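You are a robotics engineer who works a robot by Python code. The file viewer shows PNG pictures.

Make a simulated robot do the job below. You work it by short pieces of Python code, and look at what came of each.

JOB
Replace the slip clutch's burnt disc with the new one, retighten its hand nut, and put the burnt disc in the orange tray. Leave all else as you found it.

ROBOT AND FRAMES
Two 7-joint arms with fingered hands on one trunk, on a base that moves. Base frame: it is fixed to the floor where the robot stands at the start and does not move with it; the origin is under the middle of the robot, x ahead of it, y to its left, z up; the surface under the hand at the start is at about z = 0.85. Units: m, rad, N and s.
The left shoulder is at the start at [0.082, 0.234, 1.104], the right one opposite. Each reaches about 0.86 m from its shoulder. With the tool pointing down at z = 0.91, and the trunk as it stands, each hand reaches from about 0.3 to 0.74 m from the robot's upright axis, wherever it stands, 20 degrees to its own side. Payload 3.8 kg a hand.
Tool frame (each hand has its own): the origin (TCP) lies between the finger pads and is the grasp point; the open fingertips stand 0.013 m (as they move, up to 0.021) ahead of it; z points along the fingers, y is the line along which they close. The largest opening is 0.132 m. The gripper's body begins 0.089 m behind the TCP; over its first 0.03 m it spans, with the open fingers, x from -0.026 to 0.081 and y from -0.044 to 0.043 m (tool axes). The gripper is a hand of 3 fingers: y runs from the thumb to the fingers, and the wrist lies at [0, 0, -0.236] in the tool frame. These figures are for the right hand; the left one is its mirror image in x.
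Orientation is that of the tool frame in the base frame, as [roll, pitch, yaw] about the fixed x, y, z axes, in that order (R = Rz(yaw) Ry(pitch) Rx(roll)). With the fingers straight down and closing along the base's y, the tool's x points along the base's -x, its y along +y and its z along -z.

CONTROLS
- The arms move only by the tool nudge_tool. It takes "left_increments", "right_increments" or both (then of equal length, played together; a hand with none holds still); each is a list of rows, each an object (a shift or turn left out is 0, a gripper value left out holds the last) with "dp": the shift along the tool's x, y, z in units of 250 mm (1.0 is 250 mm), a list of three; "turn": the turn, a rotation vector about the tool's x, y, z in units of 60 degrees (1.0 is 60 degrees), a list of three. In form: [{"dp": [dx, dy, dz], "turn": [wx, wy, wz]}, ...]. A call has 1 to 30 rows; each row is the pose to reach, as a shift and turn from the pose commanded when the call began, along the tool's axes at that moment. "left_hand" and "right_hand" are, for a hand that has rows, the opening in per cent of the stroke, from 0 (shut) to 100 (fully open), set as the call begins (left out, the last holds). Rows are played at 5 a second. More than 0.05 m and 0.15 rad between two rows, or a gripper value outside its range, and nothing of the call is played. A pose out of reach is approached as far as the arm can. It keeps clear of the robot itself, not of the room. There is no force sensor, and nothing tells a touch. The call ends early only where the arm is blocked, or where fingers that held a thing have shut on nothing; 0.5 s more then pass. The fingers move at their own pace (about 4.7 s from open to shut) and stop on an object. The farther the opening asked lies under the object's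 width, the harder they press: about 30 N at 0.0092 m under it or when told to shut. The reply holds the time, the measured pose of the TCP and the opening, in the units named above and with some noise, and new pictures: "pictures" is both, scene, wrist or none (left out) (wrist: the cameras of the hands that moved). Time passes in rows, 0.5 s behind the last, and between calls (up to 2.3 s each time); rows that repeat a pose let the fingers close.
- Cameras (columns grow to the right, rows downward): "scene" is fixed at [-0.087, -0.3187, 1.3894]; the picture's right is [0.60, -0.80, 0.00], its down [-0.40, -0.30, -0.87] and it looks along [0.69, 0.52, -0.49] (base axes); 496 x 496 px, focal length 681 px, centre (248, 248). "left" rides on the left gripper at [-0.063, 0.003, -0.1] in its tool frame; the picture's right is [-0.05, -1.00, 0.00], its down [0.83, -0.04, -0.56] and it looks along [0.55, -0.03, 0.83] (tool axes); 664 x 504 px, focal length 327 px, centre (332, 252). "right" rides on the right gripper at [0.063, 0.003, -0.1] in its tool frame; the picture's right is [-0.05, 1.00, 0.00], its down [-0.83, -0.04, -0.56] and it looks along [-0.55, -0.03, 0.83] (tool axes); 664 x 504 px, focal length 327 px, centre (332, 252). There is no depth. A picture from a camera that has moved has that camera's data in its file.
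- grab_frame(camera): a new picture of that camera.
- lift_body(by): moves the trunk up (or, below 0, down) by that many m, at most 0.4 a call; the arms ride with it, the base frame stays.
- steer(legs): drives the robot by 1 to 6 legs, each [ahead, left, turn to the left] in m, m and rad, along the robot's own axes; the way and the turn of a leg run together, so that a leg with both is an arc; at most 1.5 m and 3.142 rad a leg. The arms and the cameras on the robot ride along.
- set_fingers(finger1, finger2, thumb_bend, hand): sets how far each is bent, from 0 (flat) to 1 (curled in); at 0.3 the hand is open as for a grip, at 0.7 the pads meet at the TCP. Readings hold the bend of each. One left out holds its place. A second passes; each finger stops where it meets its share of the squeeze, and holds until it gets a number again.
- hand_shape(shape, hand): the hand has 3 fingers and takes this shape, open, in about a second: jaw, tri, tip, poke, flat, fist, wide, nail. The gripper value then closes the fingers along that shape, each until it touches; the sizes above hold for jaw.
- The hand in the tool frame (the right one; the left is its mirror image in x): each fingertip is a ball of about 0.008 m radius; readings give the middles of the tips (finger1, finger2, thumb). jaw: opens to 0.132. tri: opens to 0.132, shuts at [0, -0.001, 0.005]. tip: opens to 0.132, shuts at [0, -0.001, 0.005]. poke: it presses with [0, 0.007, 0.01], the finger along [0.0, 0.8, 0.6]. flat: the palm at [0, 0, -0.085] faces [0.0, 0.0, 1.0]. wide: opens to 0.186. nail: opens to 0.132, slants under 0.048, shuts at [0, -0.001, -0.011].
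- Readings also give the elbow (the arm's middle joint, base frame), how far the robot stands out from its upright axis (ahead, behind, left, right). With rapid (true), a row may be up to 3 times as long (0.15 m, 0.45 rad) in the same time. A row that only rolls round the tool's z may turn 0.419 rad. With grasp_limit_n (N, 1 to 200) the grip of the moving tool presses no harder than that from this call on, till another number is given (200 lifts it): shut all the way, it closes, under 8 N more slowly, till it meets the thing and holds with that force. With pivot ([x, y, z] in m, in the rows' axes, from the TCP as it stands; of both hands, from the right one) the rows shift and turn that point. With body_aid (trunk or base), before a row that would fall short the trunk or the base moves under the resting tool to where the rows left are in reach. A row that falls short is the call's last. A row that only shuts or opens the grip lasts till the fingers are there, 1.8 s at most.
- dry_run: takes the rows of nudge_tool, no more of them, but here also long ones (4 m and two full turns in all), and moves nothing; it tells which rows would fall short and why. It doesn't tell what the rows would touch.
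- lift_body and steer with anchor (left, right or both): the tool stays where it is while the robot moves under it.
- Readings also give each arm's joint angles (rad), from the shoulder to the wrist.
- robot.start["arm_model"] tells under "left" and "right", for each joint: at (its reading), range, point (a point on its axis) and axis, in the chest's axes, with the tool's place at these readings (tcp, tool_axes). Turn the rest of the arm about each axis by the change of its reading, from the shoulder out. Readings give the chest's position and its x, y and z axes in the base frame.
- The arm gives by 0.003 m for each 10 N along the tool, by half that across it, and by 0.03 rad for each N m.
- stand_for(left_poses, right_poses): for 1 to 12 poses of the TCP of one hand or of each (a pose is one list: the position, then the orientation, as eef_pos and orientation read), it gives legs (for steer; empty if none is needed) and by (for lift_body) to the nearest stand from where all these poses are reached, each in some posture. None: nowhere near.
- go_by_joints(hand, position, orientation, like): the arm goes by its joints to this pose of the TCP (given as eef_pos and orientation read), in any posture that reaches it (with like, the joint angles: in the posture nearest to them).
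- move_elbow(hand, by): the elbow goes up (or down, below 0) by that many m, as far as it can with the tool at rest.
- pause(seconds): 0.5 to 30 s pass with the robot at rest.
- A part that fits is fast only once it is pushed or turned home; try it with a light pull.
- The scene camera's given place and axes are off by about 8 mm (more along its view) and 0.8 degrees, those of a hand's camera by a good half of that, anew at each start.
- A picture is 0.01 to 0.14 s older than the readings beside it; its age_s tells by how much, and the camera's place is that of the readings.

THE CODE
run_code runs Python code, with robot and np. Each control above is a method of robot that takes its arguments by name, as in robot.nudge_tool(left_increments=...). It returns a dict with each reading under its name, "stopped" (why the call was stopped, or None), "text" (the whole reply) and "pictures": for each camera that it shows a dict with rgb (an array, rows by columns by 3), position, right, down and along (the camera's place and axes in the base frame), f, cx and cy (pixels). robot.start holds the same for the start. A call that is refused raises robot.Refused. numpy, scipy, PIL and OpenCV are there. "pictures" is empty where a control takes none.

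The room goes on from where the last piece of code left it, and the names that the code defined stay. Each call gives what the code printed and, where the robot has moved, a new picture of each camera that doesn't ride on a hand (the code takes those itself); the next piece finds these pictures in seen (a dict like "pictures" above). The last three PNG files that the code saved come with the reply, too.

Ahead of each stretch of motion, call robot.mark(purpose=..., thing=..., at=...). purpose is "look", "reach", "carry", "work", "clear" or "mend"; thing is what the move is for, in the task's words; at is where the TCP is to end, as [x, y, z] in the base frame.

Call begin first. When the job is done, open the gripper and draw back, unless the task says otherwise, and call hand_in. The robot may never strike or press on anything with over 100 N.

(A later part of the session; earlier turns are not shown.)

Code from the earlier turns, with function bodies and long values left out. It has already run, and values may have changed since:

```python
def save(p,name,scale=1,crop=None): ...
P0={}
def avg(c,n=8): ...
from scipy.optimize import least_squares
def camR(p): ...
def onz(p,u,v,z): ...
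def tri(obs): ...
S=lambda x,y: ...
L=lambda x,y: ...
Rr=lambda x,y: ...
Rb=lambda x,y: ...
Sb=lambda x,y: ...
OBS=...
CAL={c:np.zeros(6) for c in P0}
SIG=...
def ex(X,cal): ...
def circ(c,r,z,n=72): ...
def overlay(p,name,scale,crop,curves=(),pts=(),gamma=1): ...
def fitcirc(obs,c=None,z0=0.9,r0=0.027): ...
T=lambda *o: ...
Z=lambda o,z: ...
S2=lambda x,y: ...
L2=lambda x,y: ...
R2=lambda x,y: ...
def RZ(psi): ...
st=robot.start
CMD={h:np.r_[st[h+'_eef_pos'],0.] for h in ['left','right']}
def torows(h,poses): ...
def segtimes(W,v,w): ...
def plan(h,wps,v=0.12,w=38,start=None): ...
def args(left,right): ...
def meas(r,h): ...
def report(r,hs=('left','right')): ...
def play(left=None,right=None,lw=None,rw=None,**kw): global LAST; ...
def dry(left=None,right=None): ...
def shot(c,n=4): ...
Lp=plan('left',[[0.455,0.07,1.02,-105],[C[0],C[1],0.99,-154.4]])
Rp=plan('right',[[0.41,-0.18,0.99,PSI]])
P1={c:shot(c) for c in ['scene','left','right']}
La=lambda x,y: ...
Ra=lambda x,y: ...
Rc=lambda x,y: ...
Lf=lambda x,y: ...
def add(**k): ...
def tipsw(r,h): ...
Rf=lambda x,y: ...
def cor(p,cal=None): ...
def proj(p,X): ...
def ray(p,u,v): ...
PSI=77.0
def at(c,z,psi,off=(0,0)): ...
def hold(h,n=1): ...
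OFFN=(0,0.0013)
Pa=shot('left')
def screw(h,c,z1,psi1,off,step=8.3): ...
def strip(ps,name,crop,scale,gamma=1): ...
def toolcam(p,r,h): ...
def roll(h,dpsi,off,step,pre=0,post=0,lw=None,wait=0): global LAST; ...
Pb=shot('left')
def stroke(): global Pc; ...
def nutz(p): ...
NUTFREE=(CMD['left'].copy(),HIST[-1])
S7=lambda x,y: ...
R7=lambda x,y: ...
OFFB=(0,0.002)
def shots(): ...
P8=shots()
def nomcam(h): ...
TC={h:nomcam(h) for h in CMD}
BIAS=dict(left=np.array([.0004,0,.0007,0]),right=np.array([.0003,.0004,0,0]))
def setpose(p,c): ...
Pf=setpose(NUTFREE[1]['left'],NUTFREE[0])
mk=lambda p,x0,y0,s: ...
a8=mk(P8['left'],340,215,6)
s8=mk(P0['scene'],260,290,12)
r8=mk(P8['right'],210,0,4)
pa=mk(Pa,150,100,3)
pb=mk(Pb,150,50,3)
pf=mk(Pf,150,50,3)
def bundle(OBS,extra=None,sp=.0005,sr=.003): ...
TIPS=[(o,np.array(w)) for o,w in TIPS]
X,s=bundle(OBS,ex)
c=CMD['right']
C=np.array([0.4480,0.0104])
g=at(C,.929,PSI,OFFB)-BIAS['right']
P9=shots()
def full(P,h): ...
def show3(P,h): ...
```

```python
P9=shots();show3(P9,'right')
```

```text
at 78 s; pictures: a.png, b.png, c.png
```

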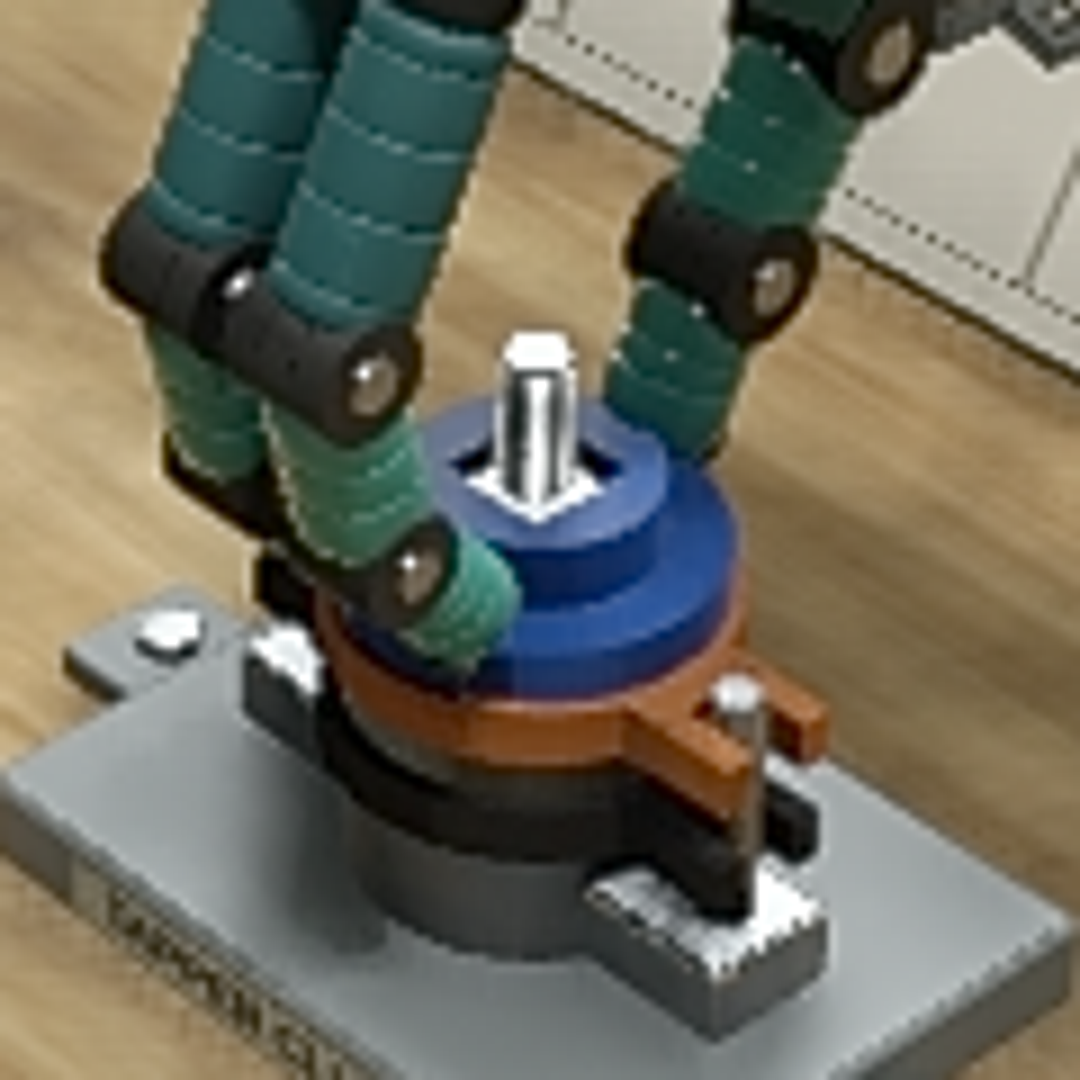

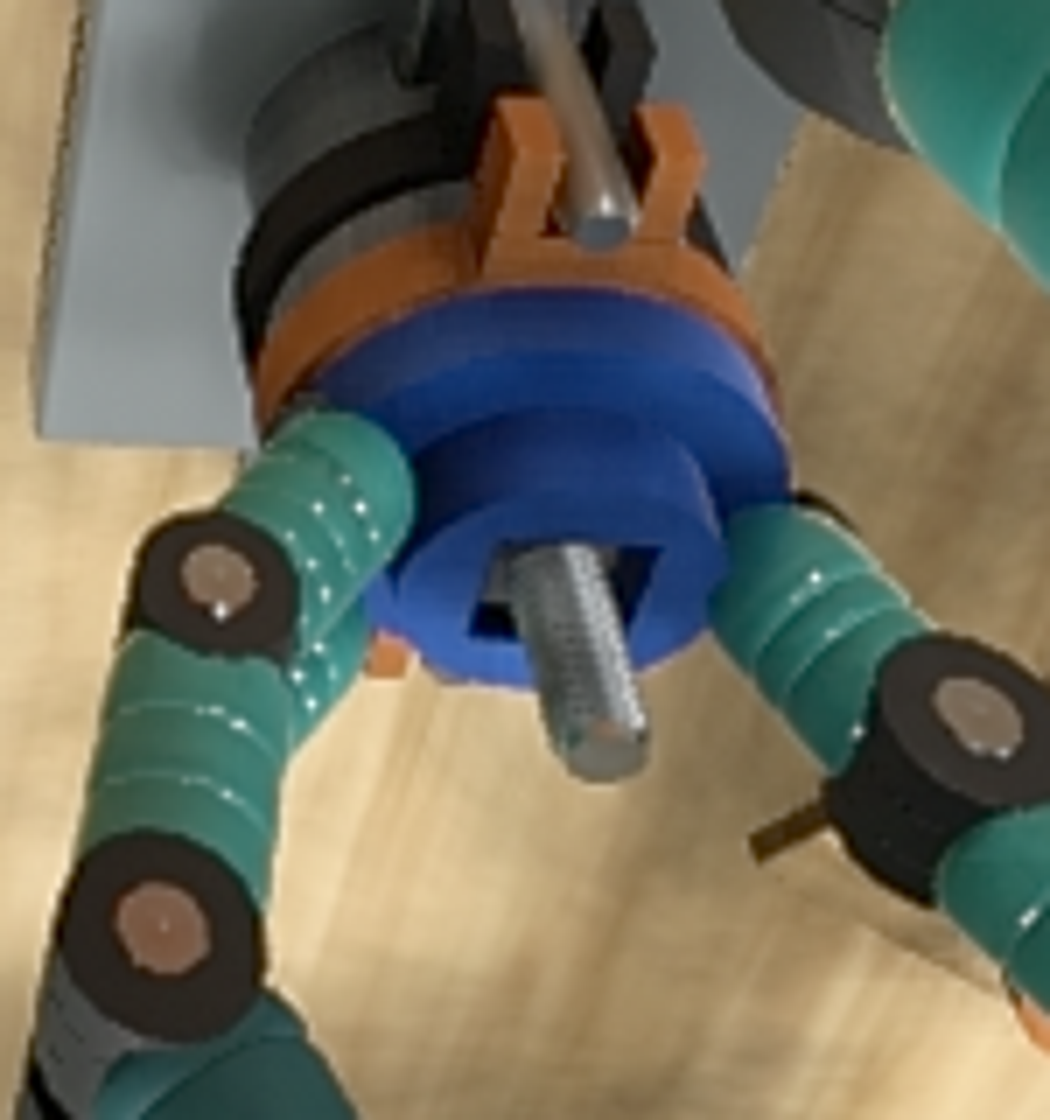

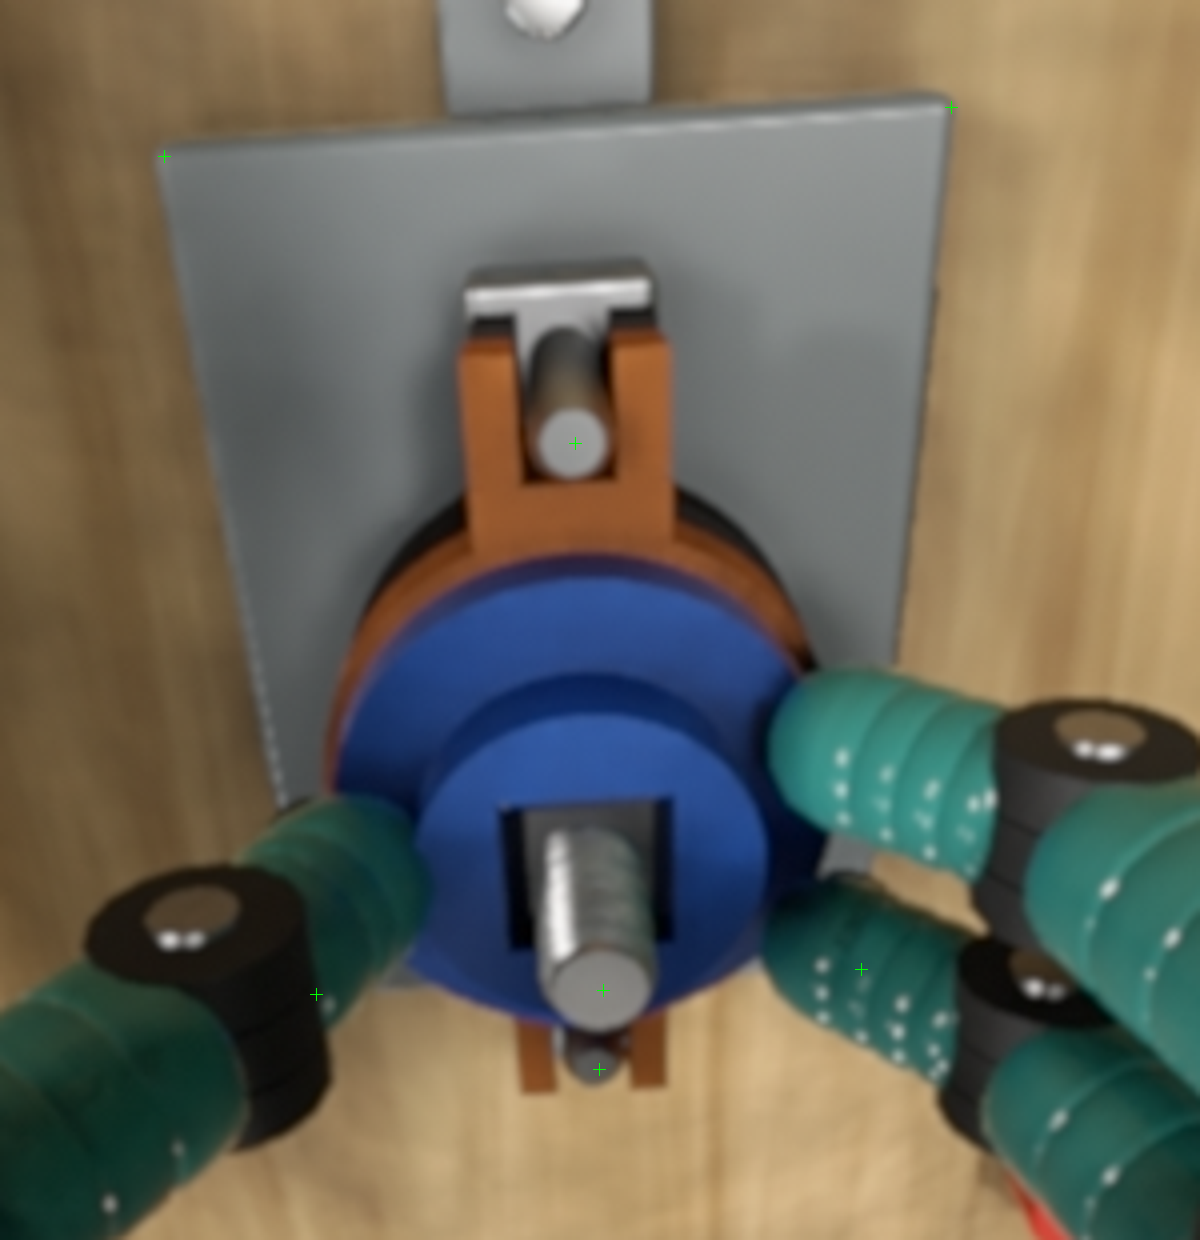

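```python
g=at(C,.930,PSI,OFFB)-BIAS['right']
robot.mark(purpose='reach',thing='blue pressure plate',at=list(g[:3]))
r=play(right=np.array([g]*2),rw=0,grasp_limit_n=15)
P9=shots();BLUEG=CMD['right'].copy();show3(P9,'right')
```

```text
t 78.7 stopped None
right [ 0.4488  0.009   0.9298 77.0981] err mm/deg [-0.8 -0.6 -0.2  0.1] tilt [-0.005  0.005] w 0.033 
   tips [[12.1, 26.5, 6.2], [-11.8, 27.3, 5.3], [0.0, -22.1, 3.7]] q [1.983, 0.677, -1.173, 1.738, 1.663, -1.686, -1.412]
at 79 s; pictures: scene, a.png, b.png, c.png
```

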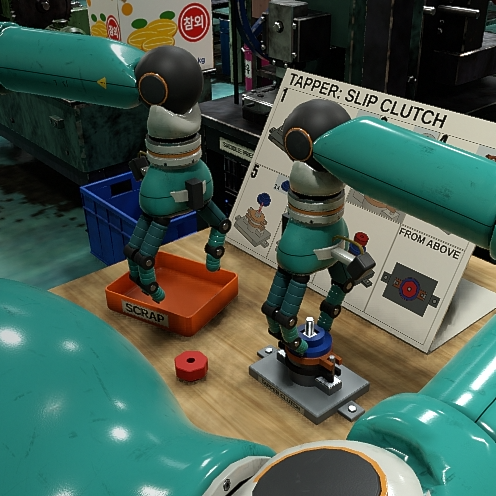

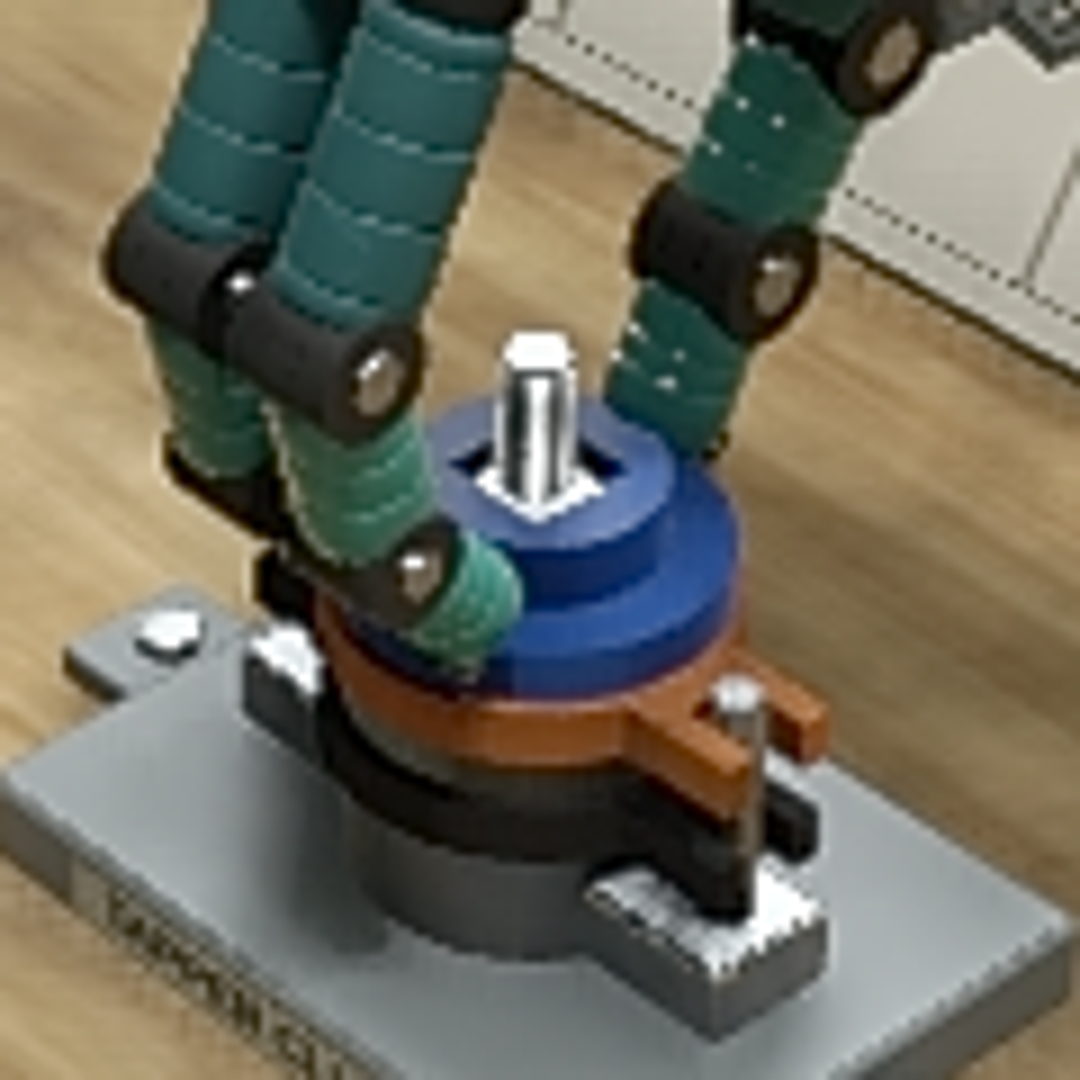

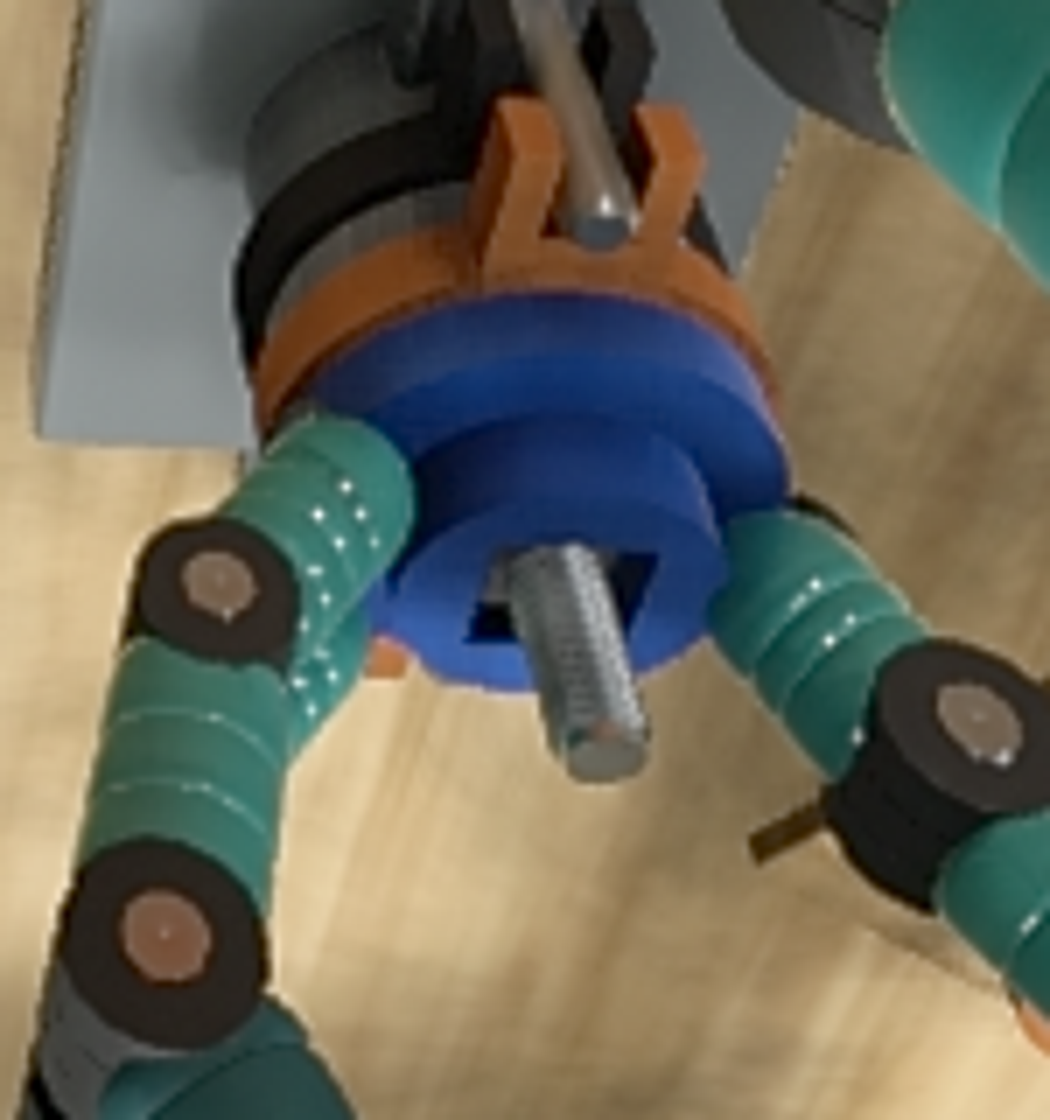

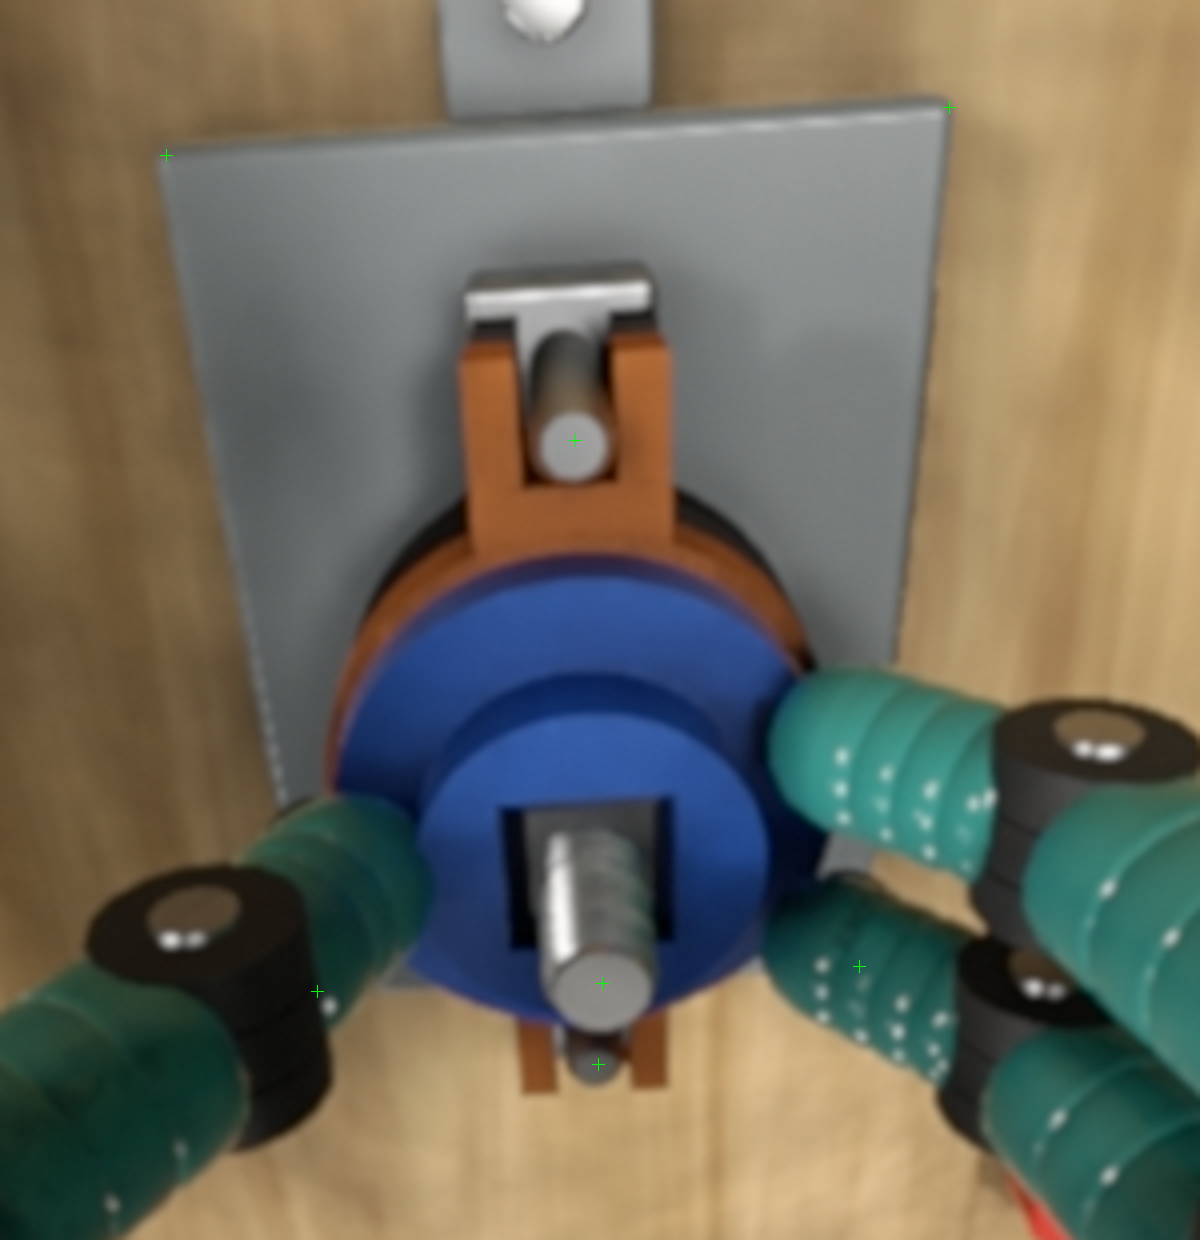

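```python
SPR=np.array([0.445,-0.125])
print(proj(cor(P0['scene']),[[*SPR,.86],[.40,-.11,.86],[.5,-.10,.86],[.46,-.115,.86]]))
robot.mark(purpose='carry',thing='blue pressure plate',at=[*SPR,.872])
r=play(right=plan('right',[BLUEG+[0,0,.024,0]],v=.03))
P10=shots();show3(P10,'right')
```

```text
[[410.0871 425.6077]
 [378.6006 443.9191]
 [411.0779 389.8153]
 [407.763  414.2029]]
t 80.1 stopped None
right [ 0.4493  0.0088  0.9549 77.0974] err mm/deg [-0.3 -0.8  0.9  0.1] tilt [-0.002  0.004] w 0.033 
   tips [[11.8, 25.6, 6.1], [-12.4, 26.1, 5.6], [-0.1, -23.7, 2.9]] q [2.019, 0.681, -1.143, 1.721, 1.7, -1.724, -1.415]
at 80 s; pictures: scene, a.png, b.png, c.png
```

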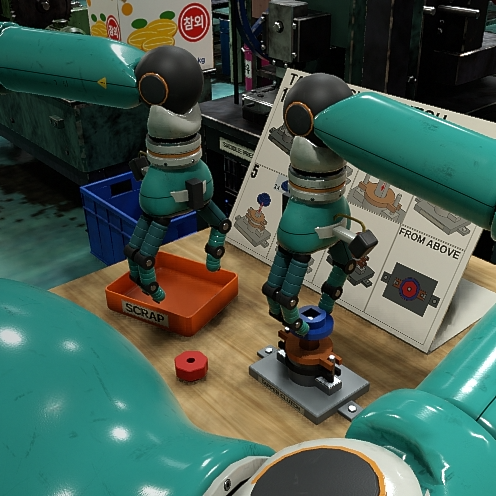

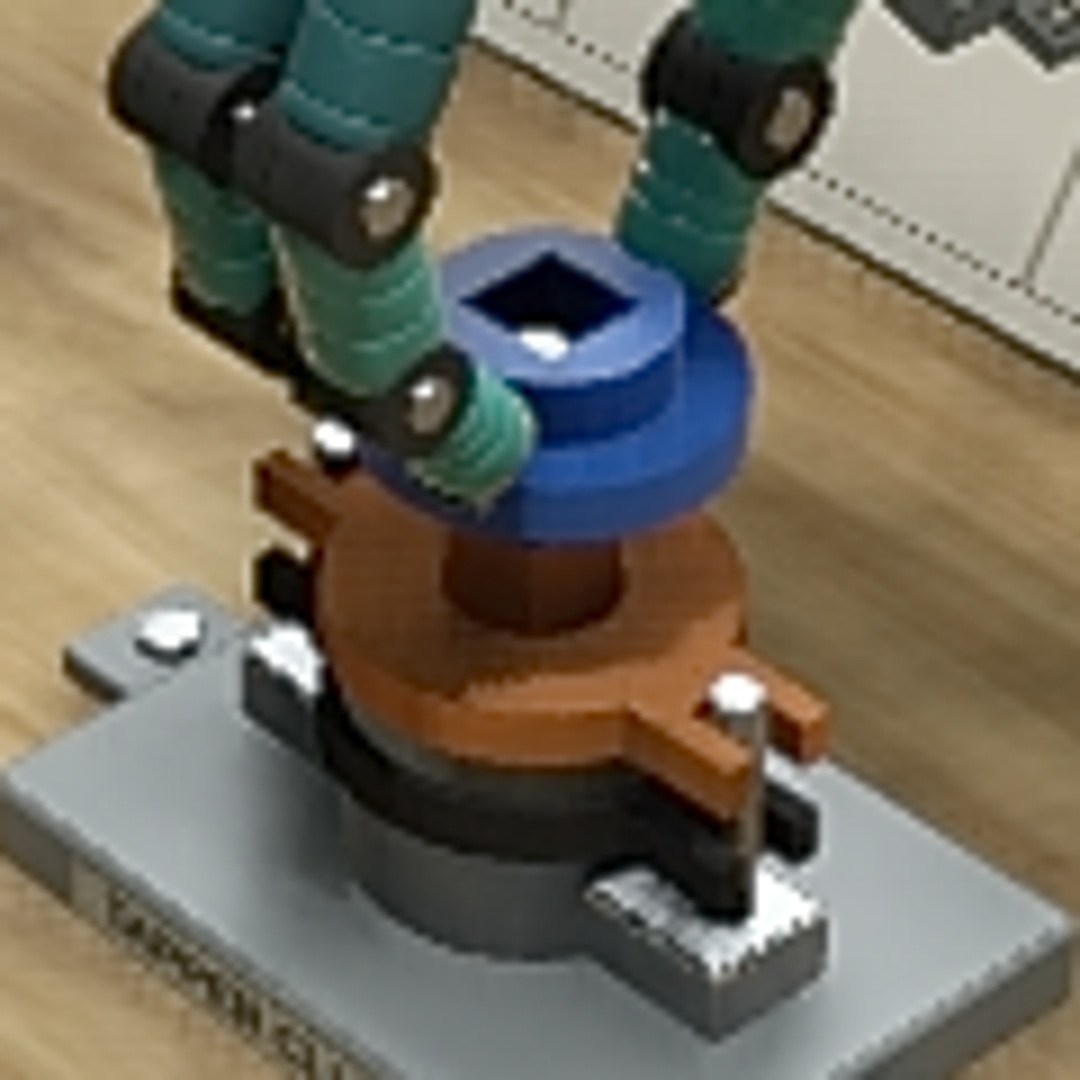

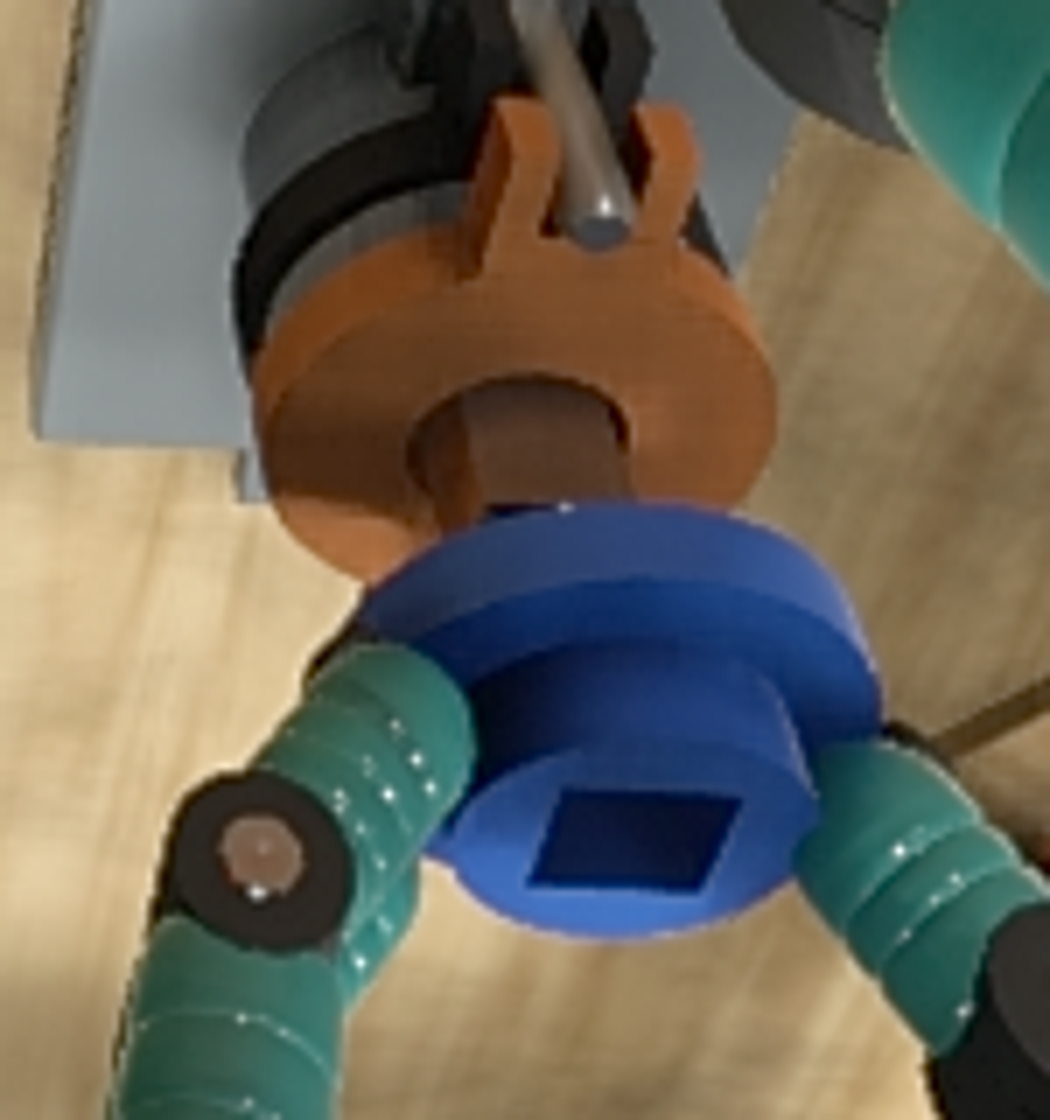

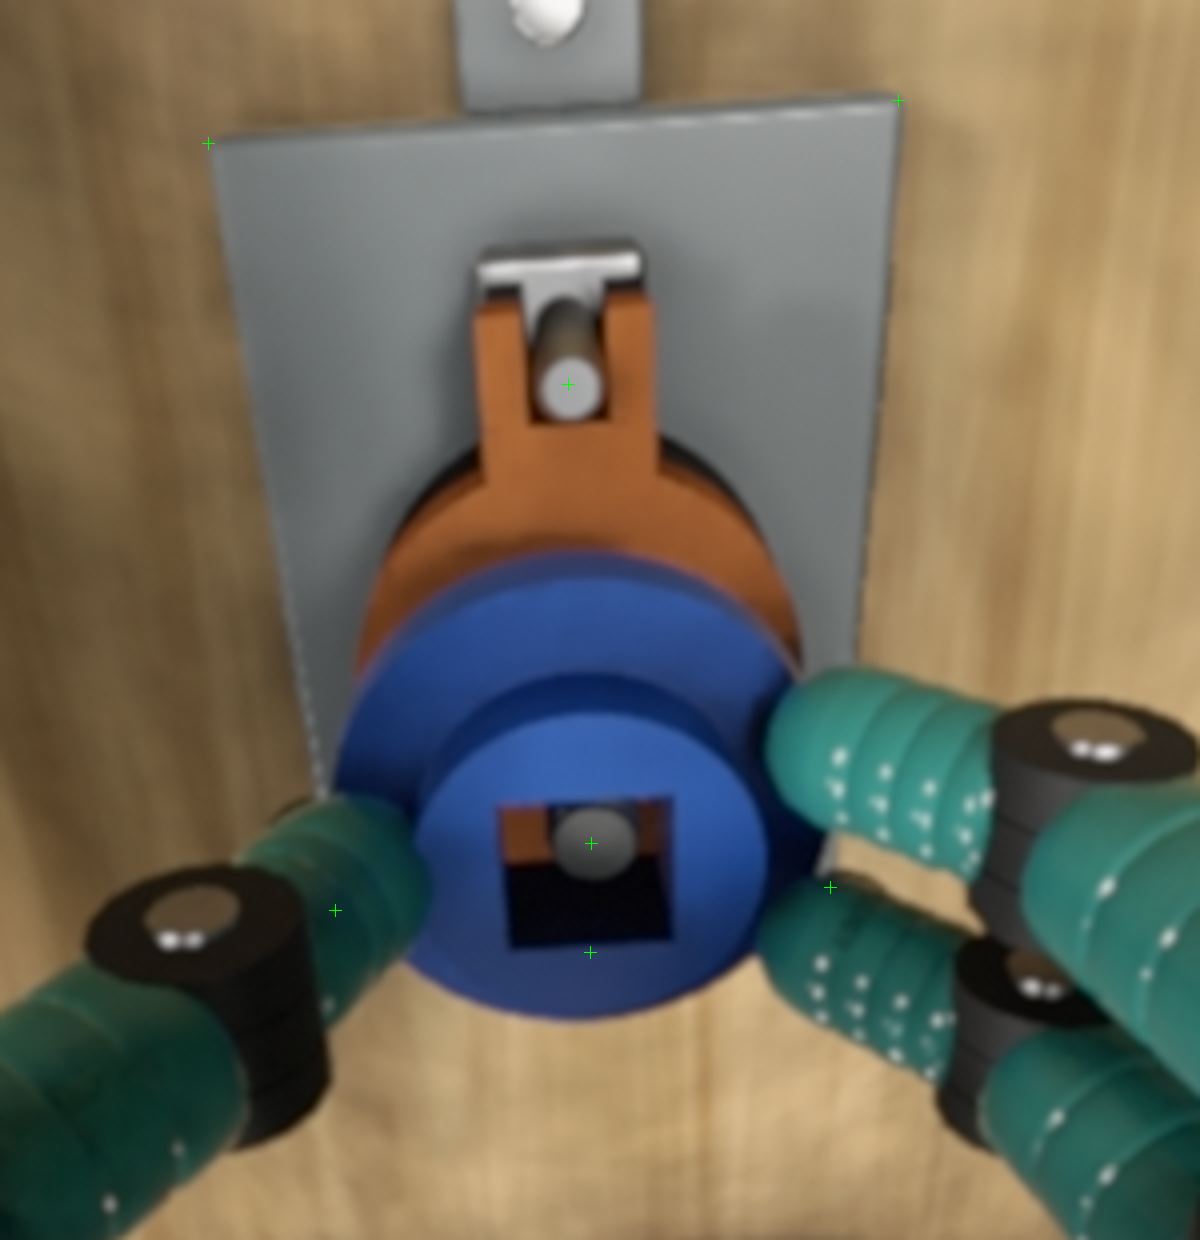

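```python
g=at(SPR,.8713,PSI,OFFB)-BIAS['right'];c0=CMD['right']
robot.mark(purpose='carry',thing='blue pressure plate',at=list(g[:3]))
r=play(right=plan('right',[[*c0[:2],.98,PSI],[.448,-.03,.983,PSI],[.447,-.105,.945,PSI],[*g[:2],.885,PSI],g],v=[.06,.1,.12,.1,.025]))
P11=shots();BLUESET=CMD['right'].copy()
overlay(P11['right'],'d.png',3,(200,20,500,330),[])
```

```text
t 83.6 stopped None
right [ 0.4461 -0.1244  0.8718 77.0972] err mm/deg [-0.5  1.4  0.5  0.1] tilt [-0.003  0.003] w 0.033 
   tips [[11.8, 25.6, 6.1], [-12.4, 26.1, 5.6], [-0.1, -23.7, 2.9]] q [1.749, 1.051, -1.154, 2.018, 1.585, -1.604, -1.559]
at 84 s; pictures: scene, d.png
```

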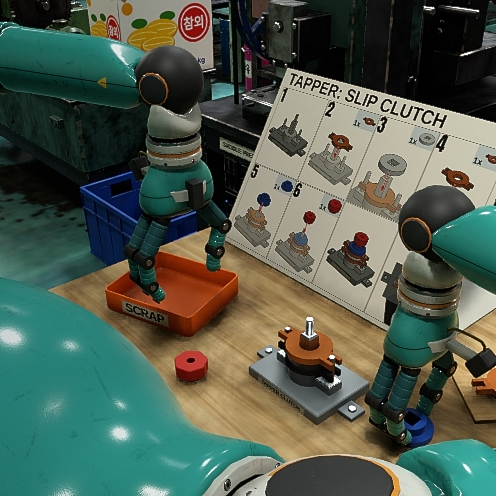

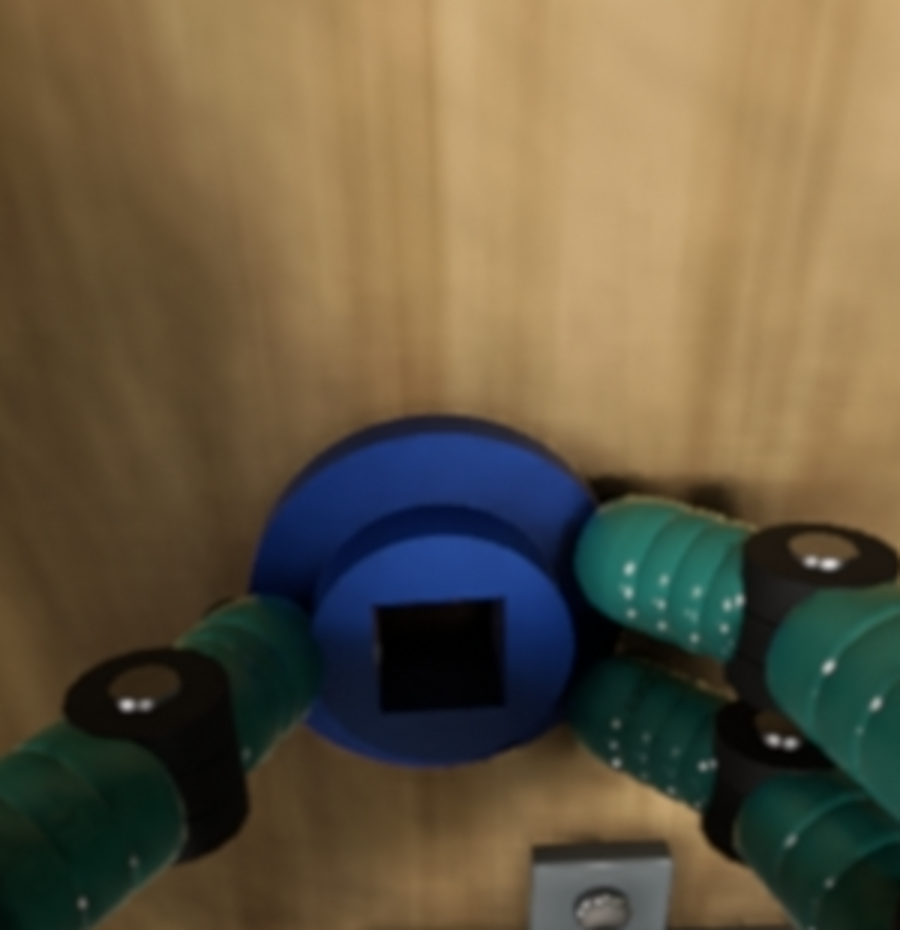

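```python
PARKR=np.array([0.425,-0.145,0.96,PSI])
robot.mark(purpose='clear',thing='blue pressure plate',at=list(PARKR[:3]))
r=play(right=np.vstack([hold('right',3),plan('right',[[*CMD['right'][:2],.895,PSI],PARKR],v=[.07,.12])]),rw=0.068)
OFFD=(0,0.001)
g=at(C,.909,PSI,OFFD)-BIAS['left']
robot.mark(purpose='reach',thing='good disc',at=list(g[:3]))
r=play(plan('left',[[.447,.04,.978,PSI],[*g[:2],.955,PSI],g],v=[.15,.1,.06]))
P12=shots();show3(P12,'left')
```

```text
t 86.7 stopped None
right [ 0.4235 -0.1468  0.9605 77.0974] err mm/deg [-1.5 -1.8  0.5  0.1] tilt [-0.002  0.004] w 0.0686 
   tips [[11.2, 42.1, 5.6], [-12.1, 42.8, 5.2], [0.0, -43.0, 3.9]] q [1.888, 1.166, -1.054, 2.077, 1.799, -1.716, -1.545]
t 89.6 stopped None
left [ 0.4483  0.0089  0.9097 77.2687] err mm/deg [-0.3 -1.3  1.4  0.3] tilt [-0.002  0.   ] w 0.0712 
   tips [[-12.2, 44.1, 4.9], [12.0, 44.4, 5.0], [-0.3, -45.6, 4.1]] q [2.15, 0.778, -1.466, 1.803, -1.356, 1.438, 1.246]
at 90 s; pictures: scene, a.png, b.png, c.png
```

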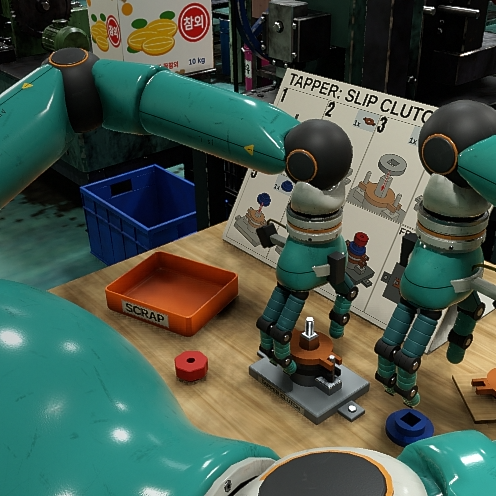

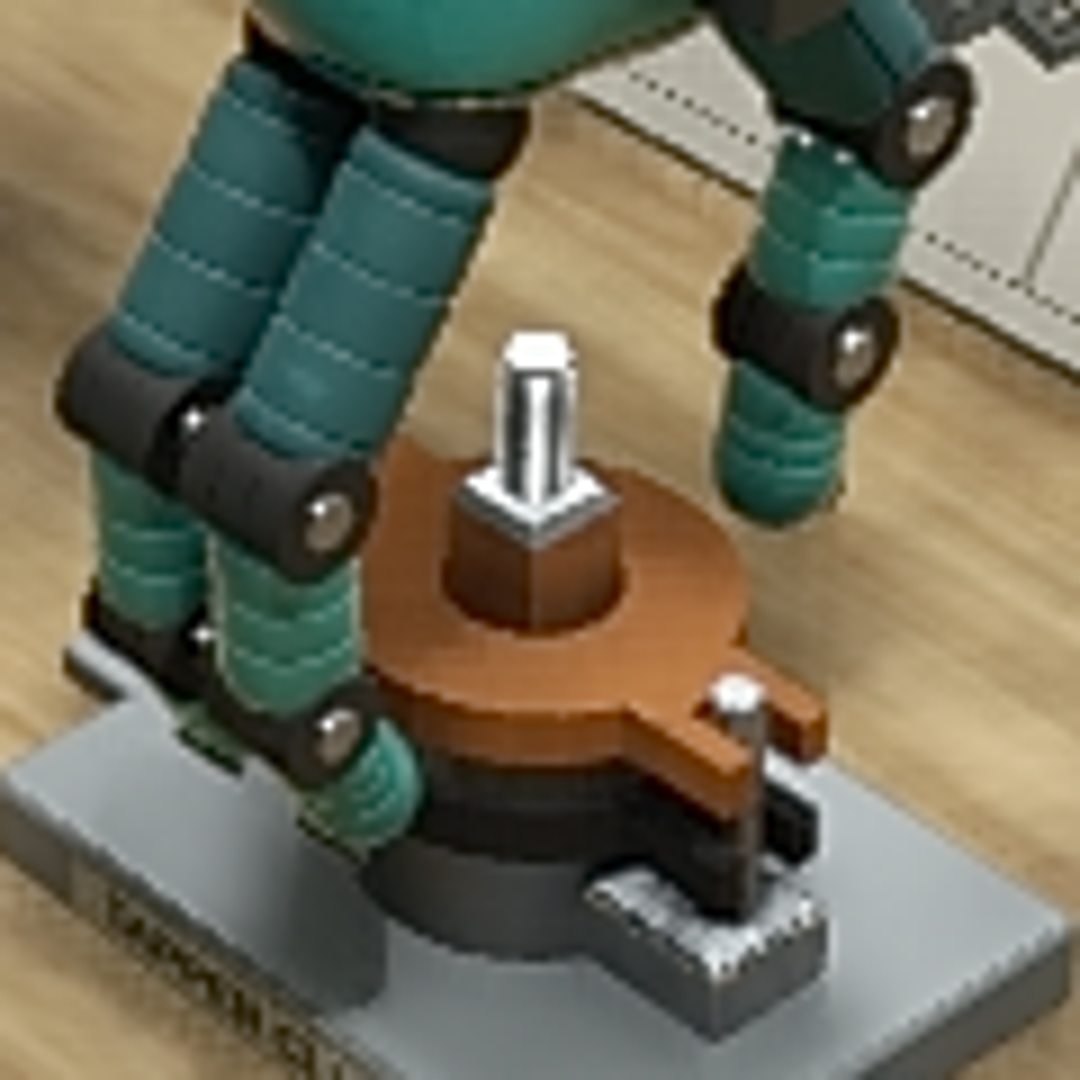

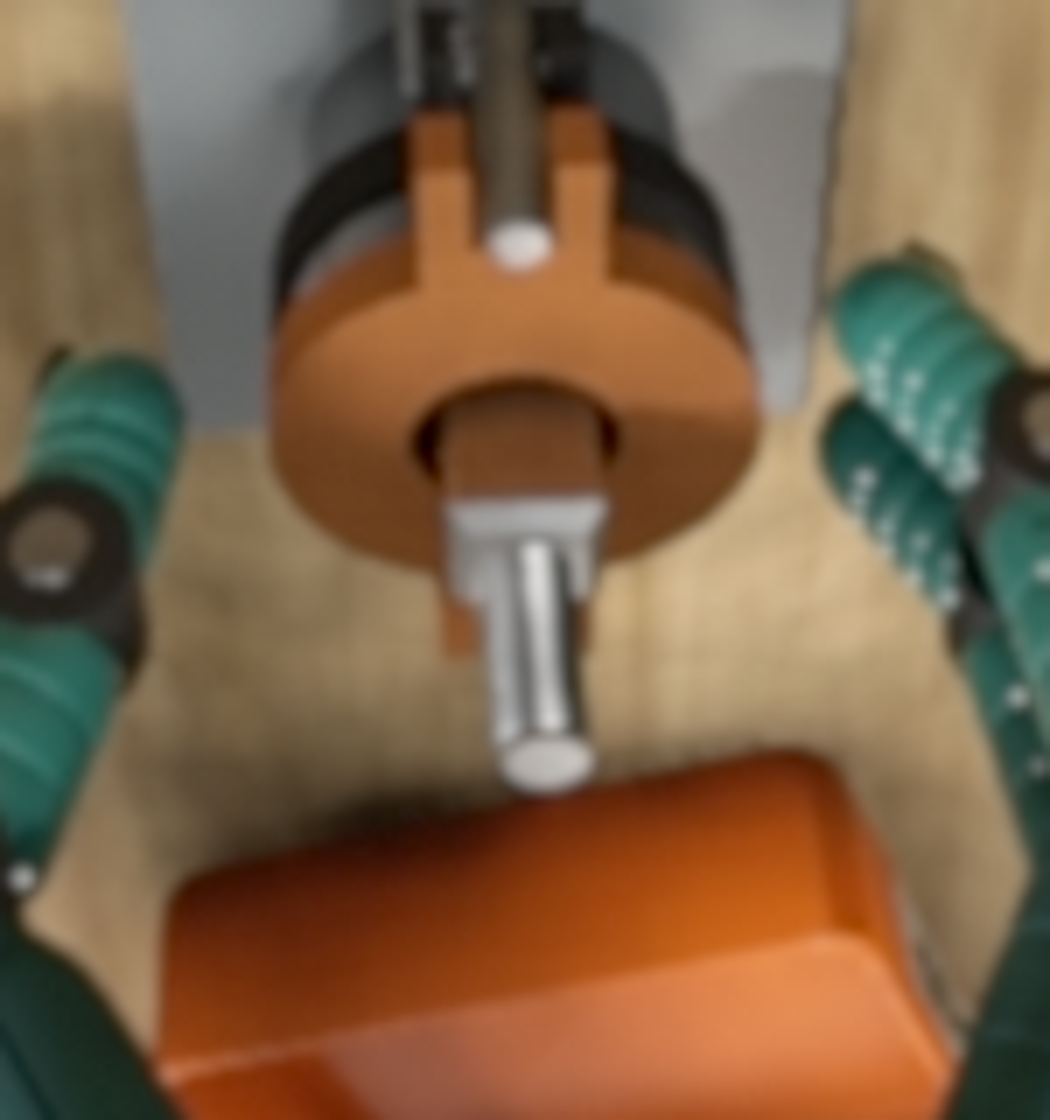

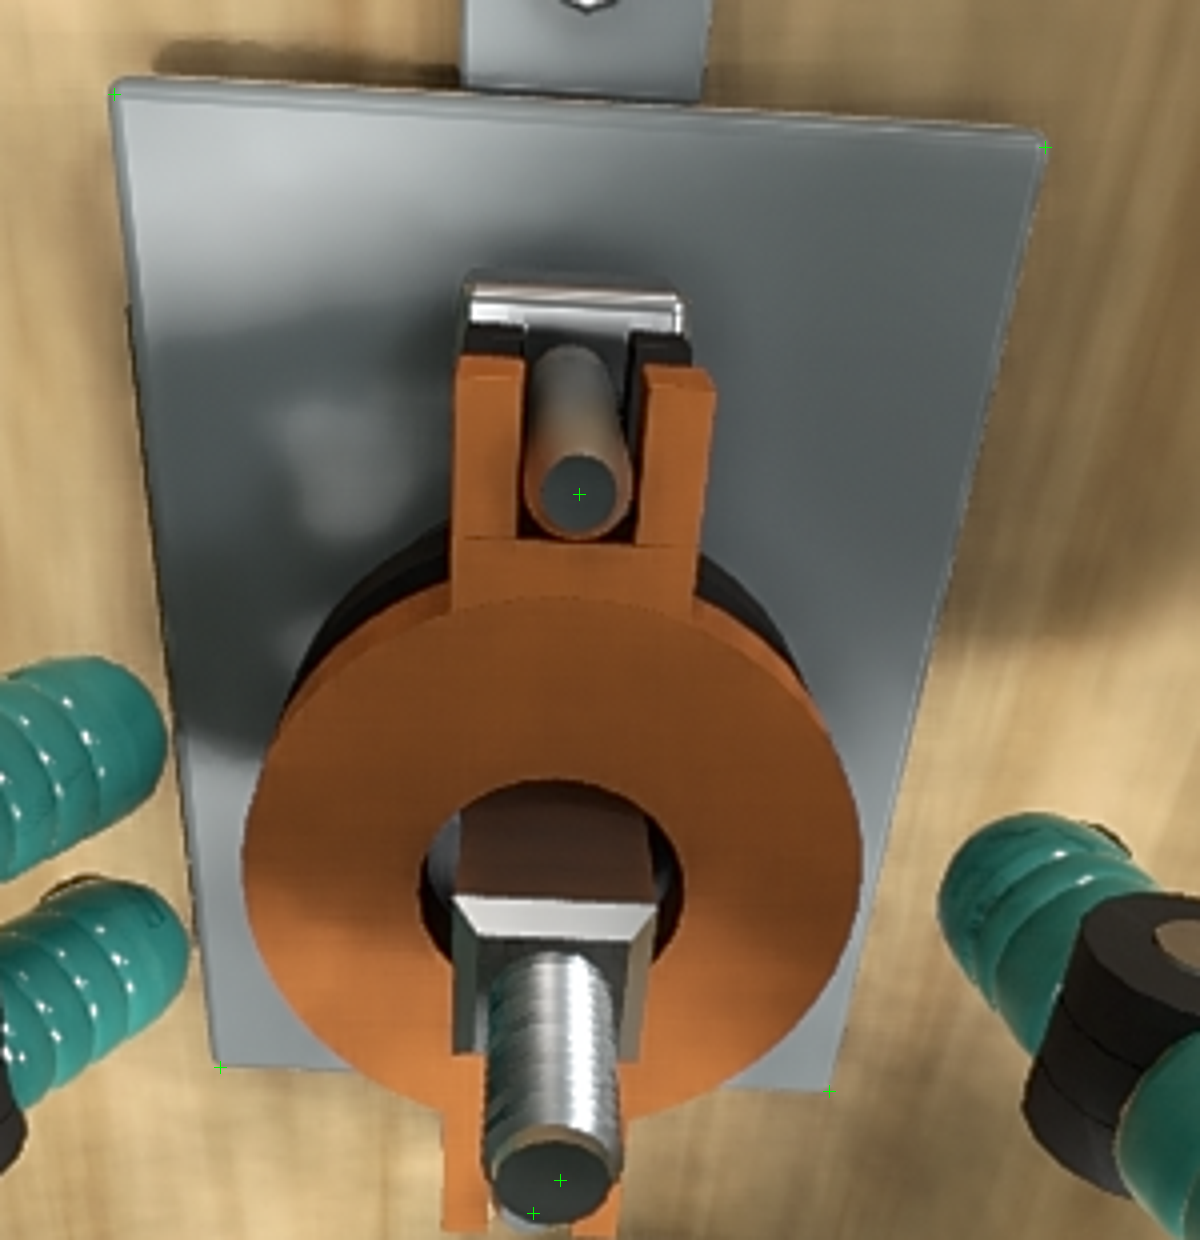

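```python
r=play(hold('left'),lw=0,grasp_limit_n=18)
P13=shots();DISCG=CMD['left'].copy()
NUTP=np.array([0.3763,0.1357])
robot.mark(purpose='carry',thing='good disc',at=[*NUTP,.882])
r=play(plan('left',[DISCG+[0,0,.03,0]],v=.03))
P14=shots();show3(P14,'left')
full(P13,'left');overlay(P13['left'],'b.png',4,(200,20,500,330),[],[X[n] for n in ['lpin','rpin','nl','nr','fl','fr','stud']],gamma=.8)
```

```text
t 91.3 stopped None
left [ 0.4486  0.0089  0.9099 77.2687] err mm/deg [ 0.  -1.3  1.6  0.3] tilt [-0.    -0.002] w 0.0483 
   tips [[-11.9, 33.0, 5.2], [11.4, 31.9, 4.5], [-0.4, -31.0, 4.0]] q [2.152, 0.78, -1.466, 1.801, -1.356, 1.438, 1.246]
t 92.9 stopped None
left [ 0.4496  0.0111  0.9386 77.2687] err mm/deg [1.  0.9 0.3 0.3] tilt [-0.    -0.002] w 0.0479 
   tips [[-11.9, 33.0, 5.2], [11.4, 31.9, 4.5], [-0.4, -31.0, 4.0]] q [2.201, 0.794, -1.449, 1.785, -1.299, 1.473, 1.227]
at 93 s; pictures: scene, a.png, c.png, b.png
```

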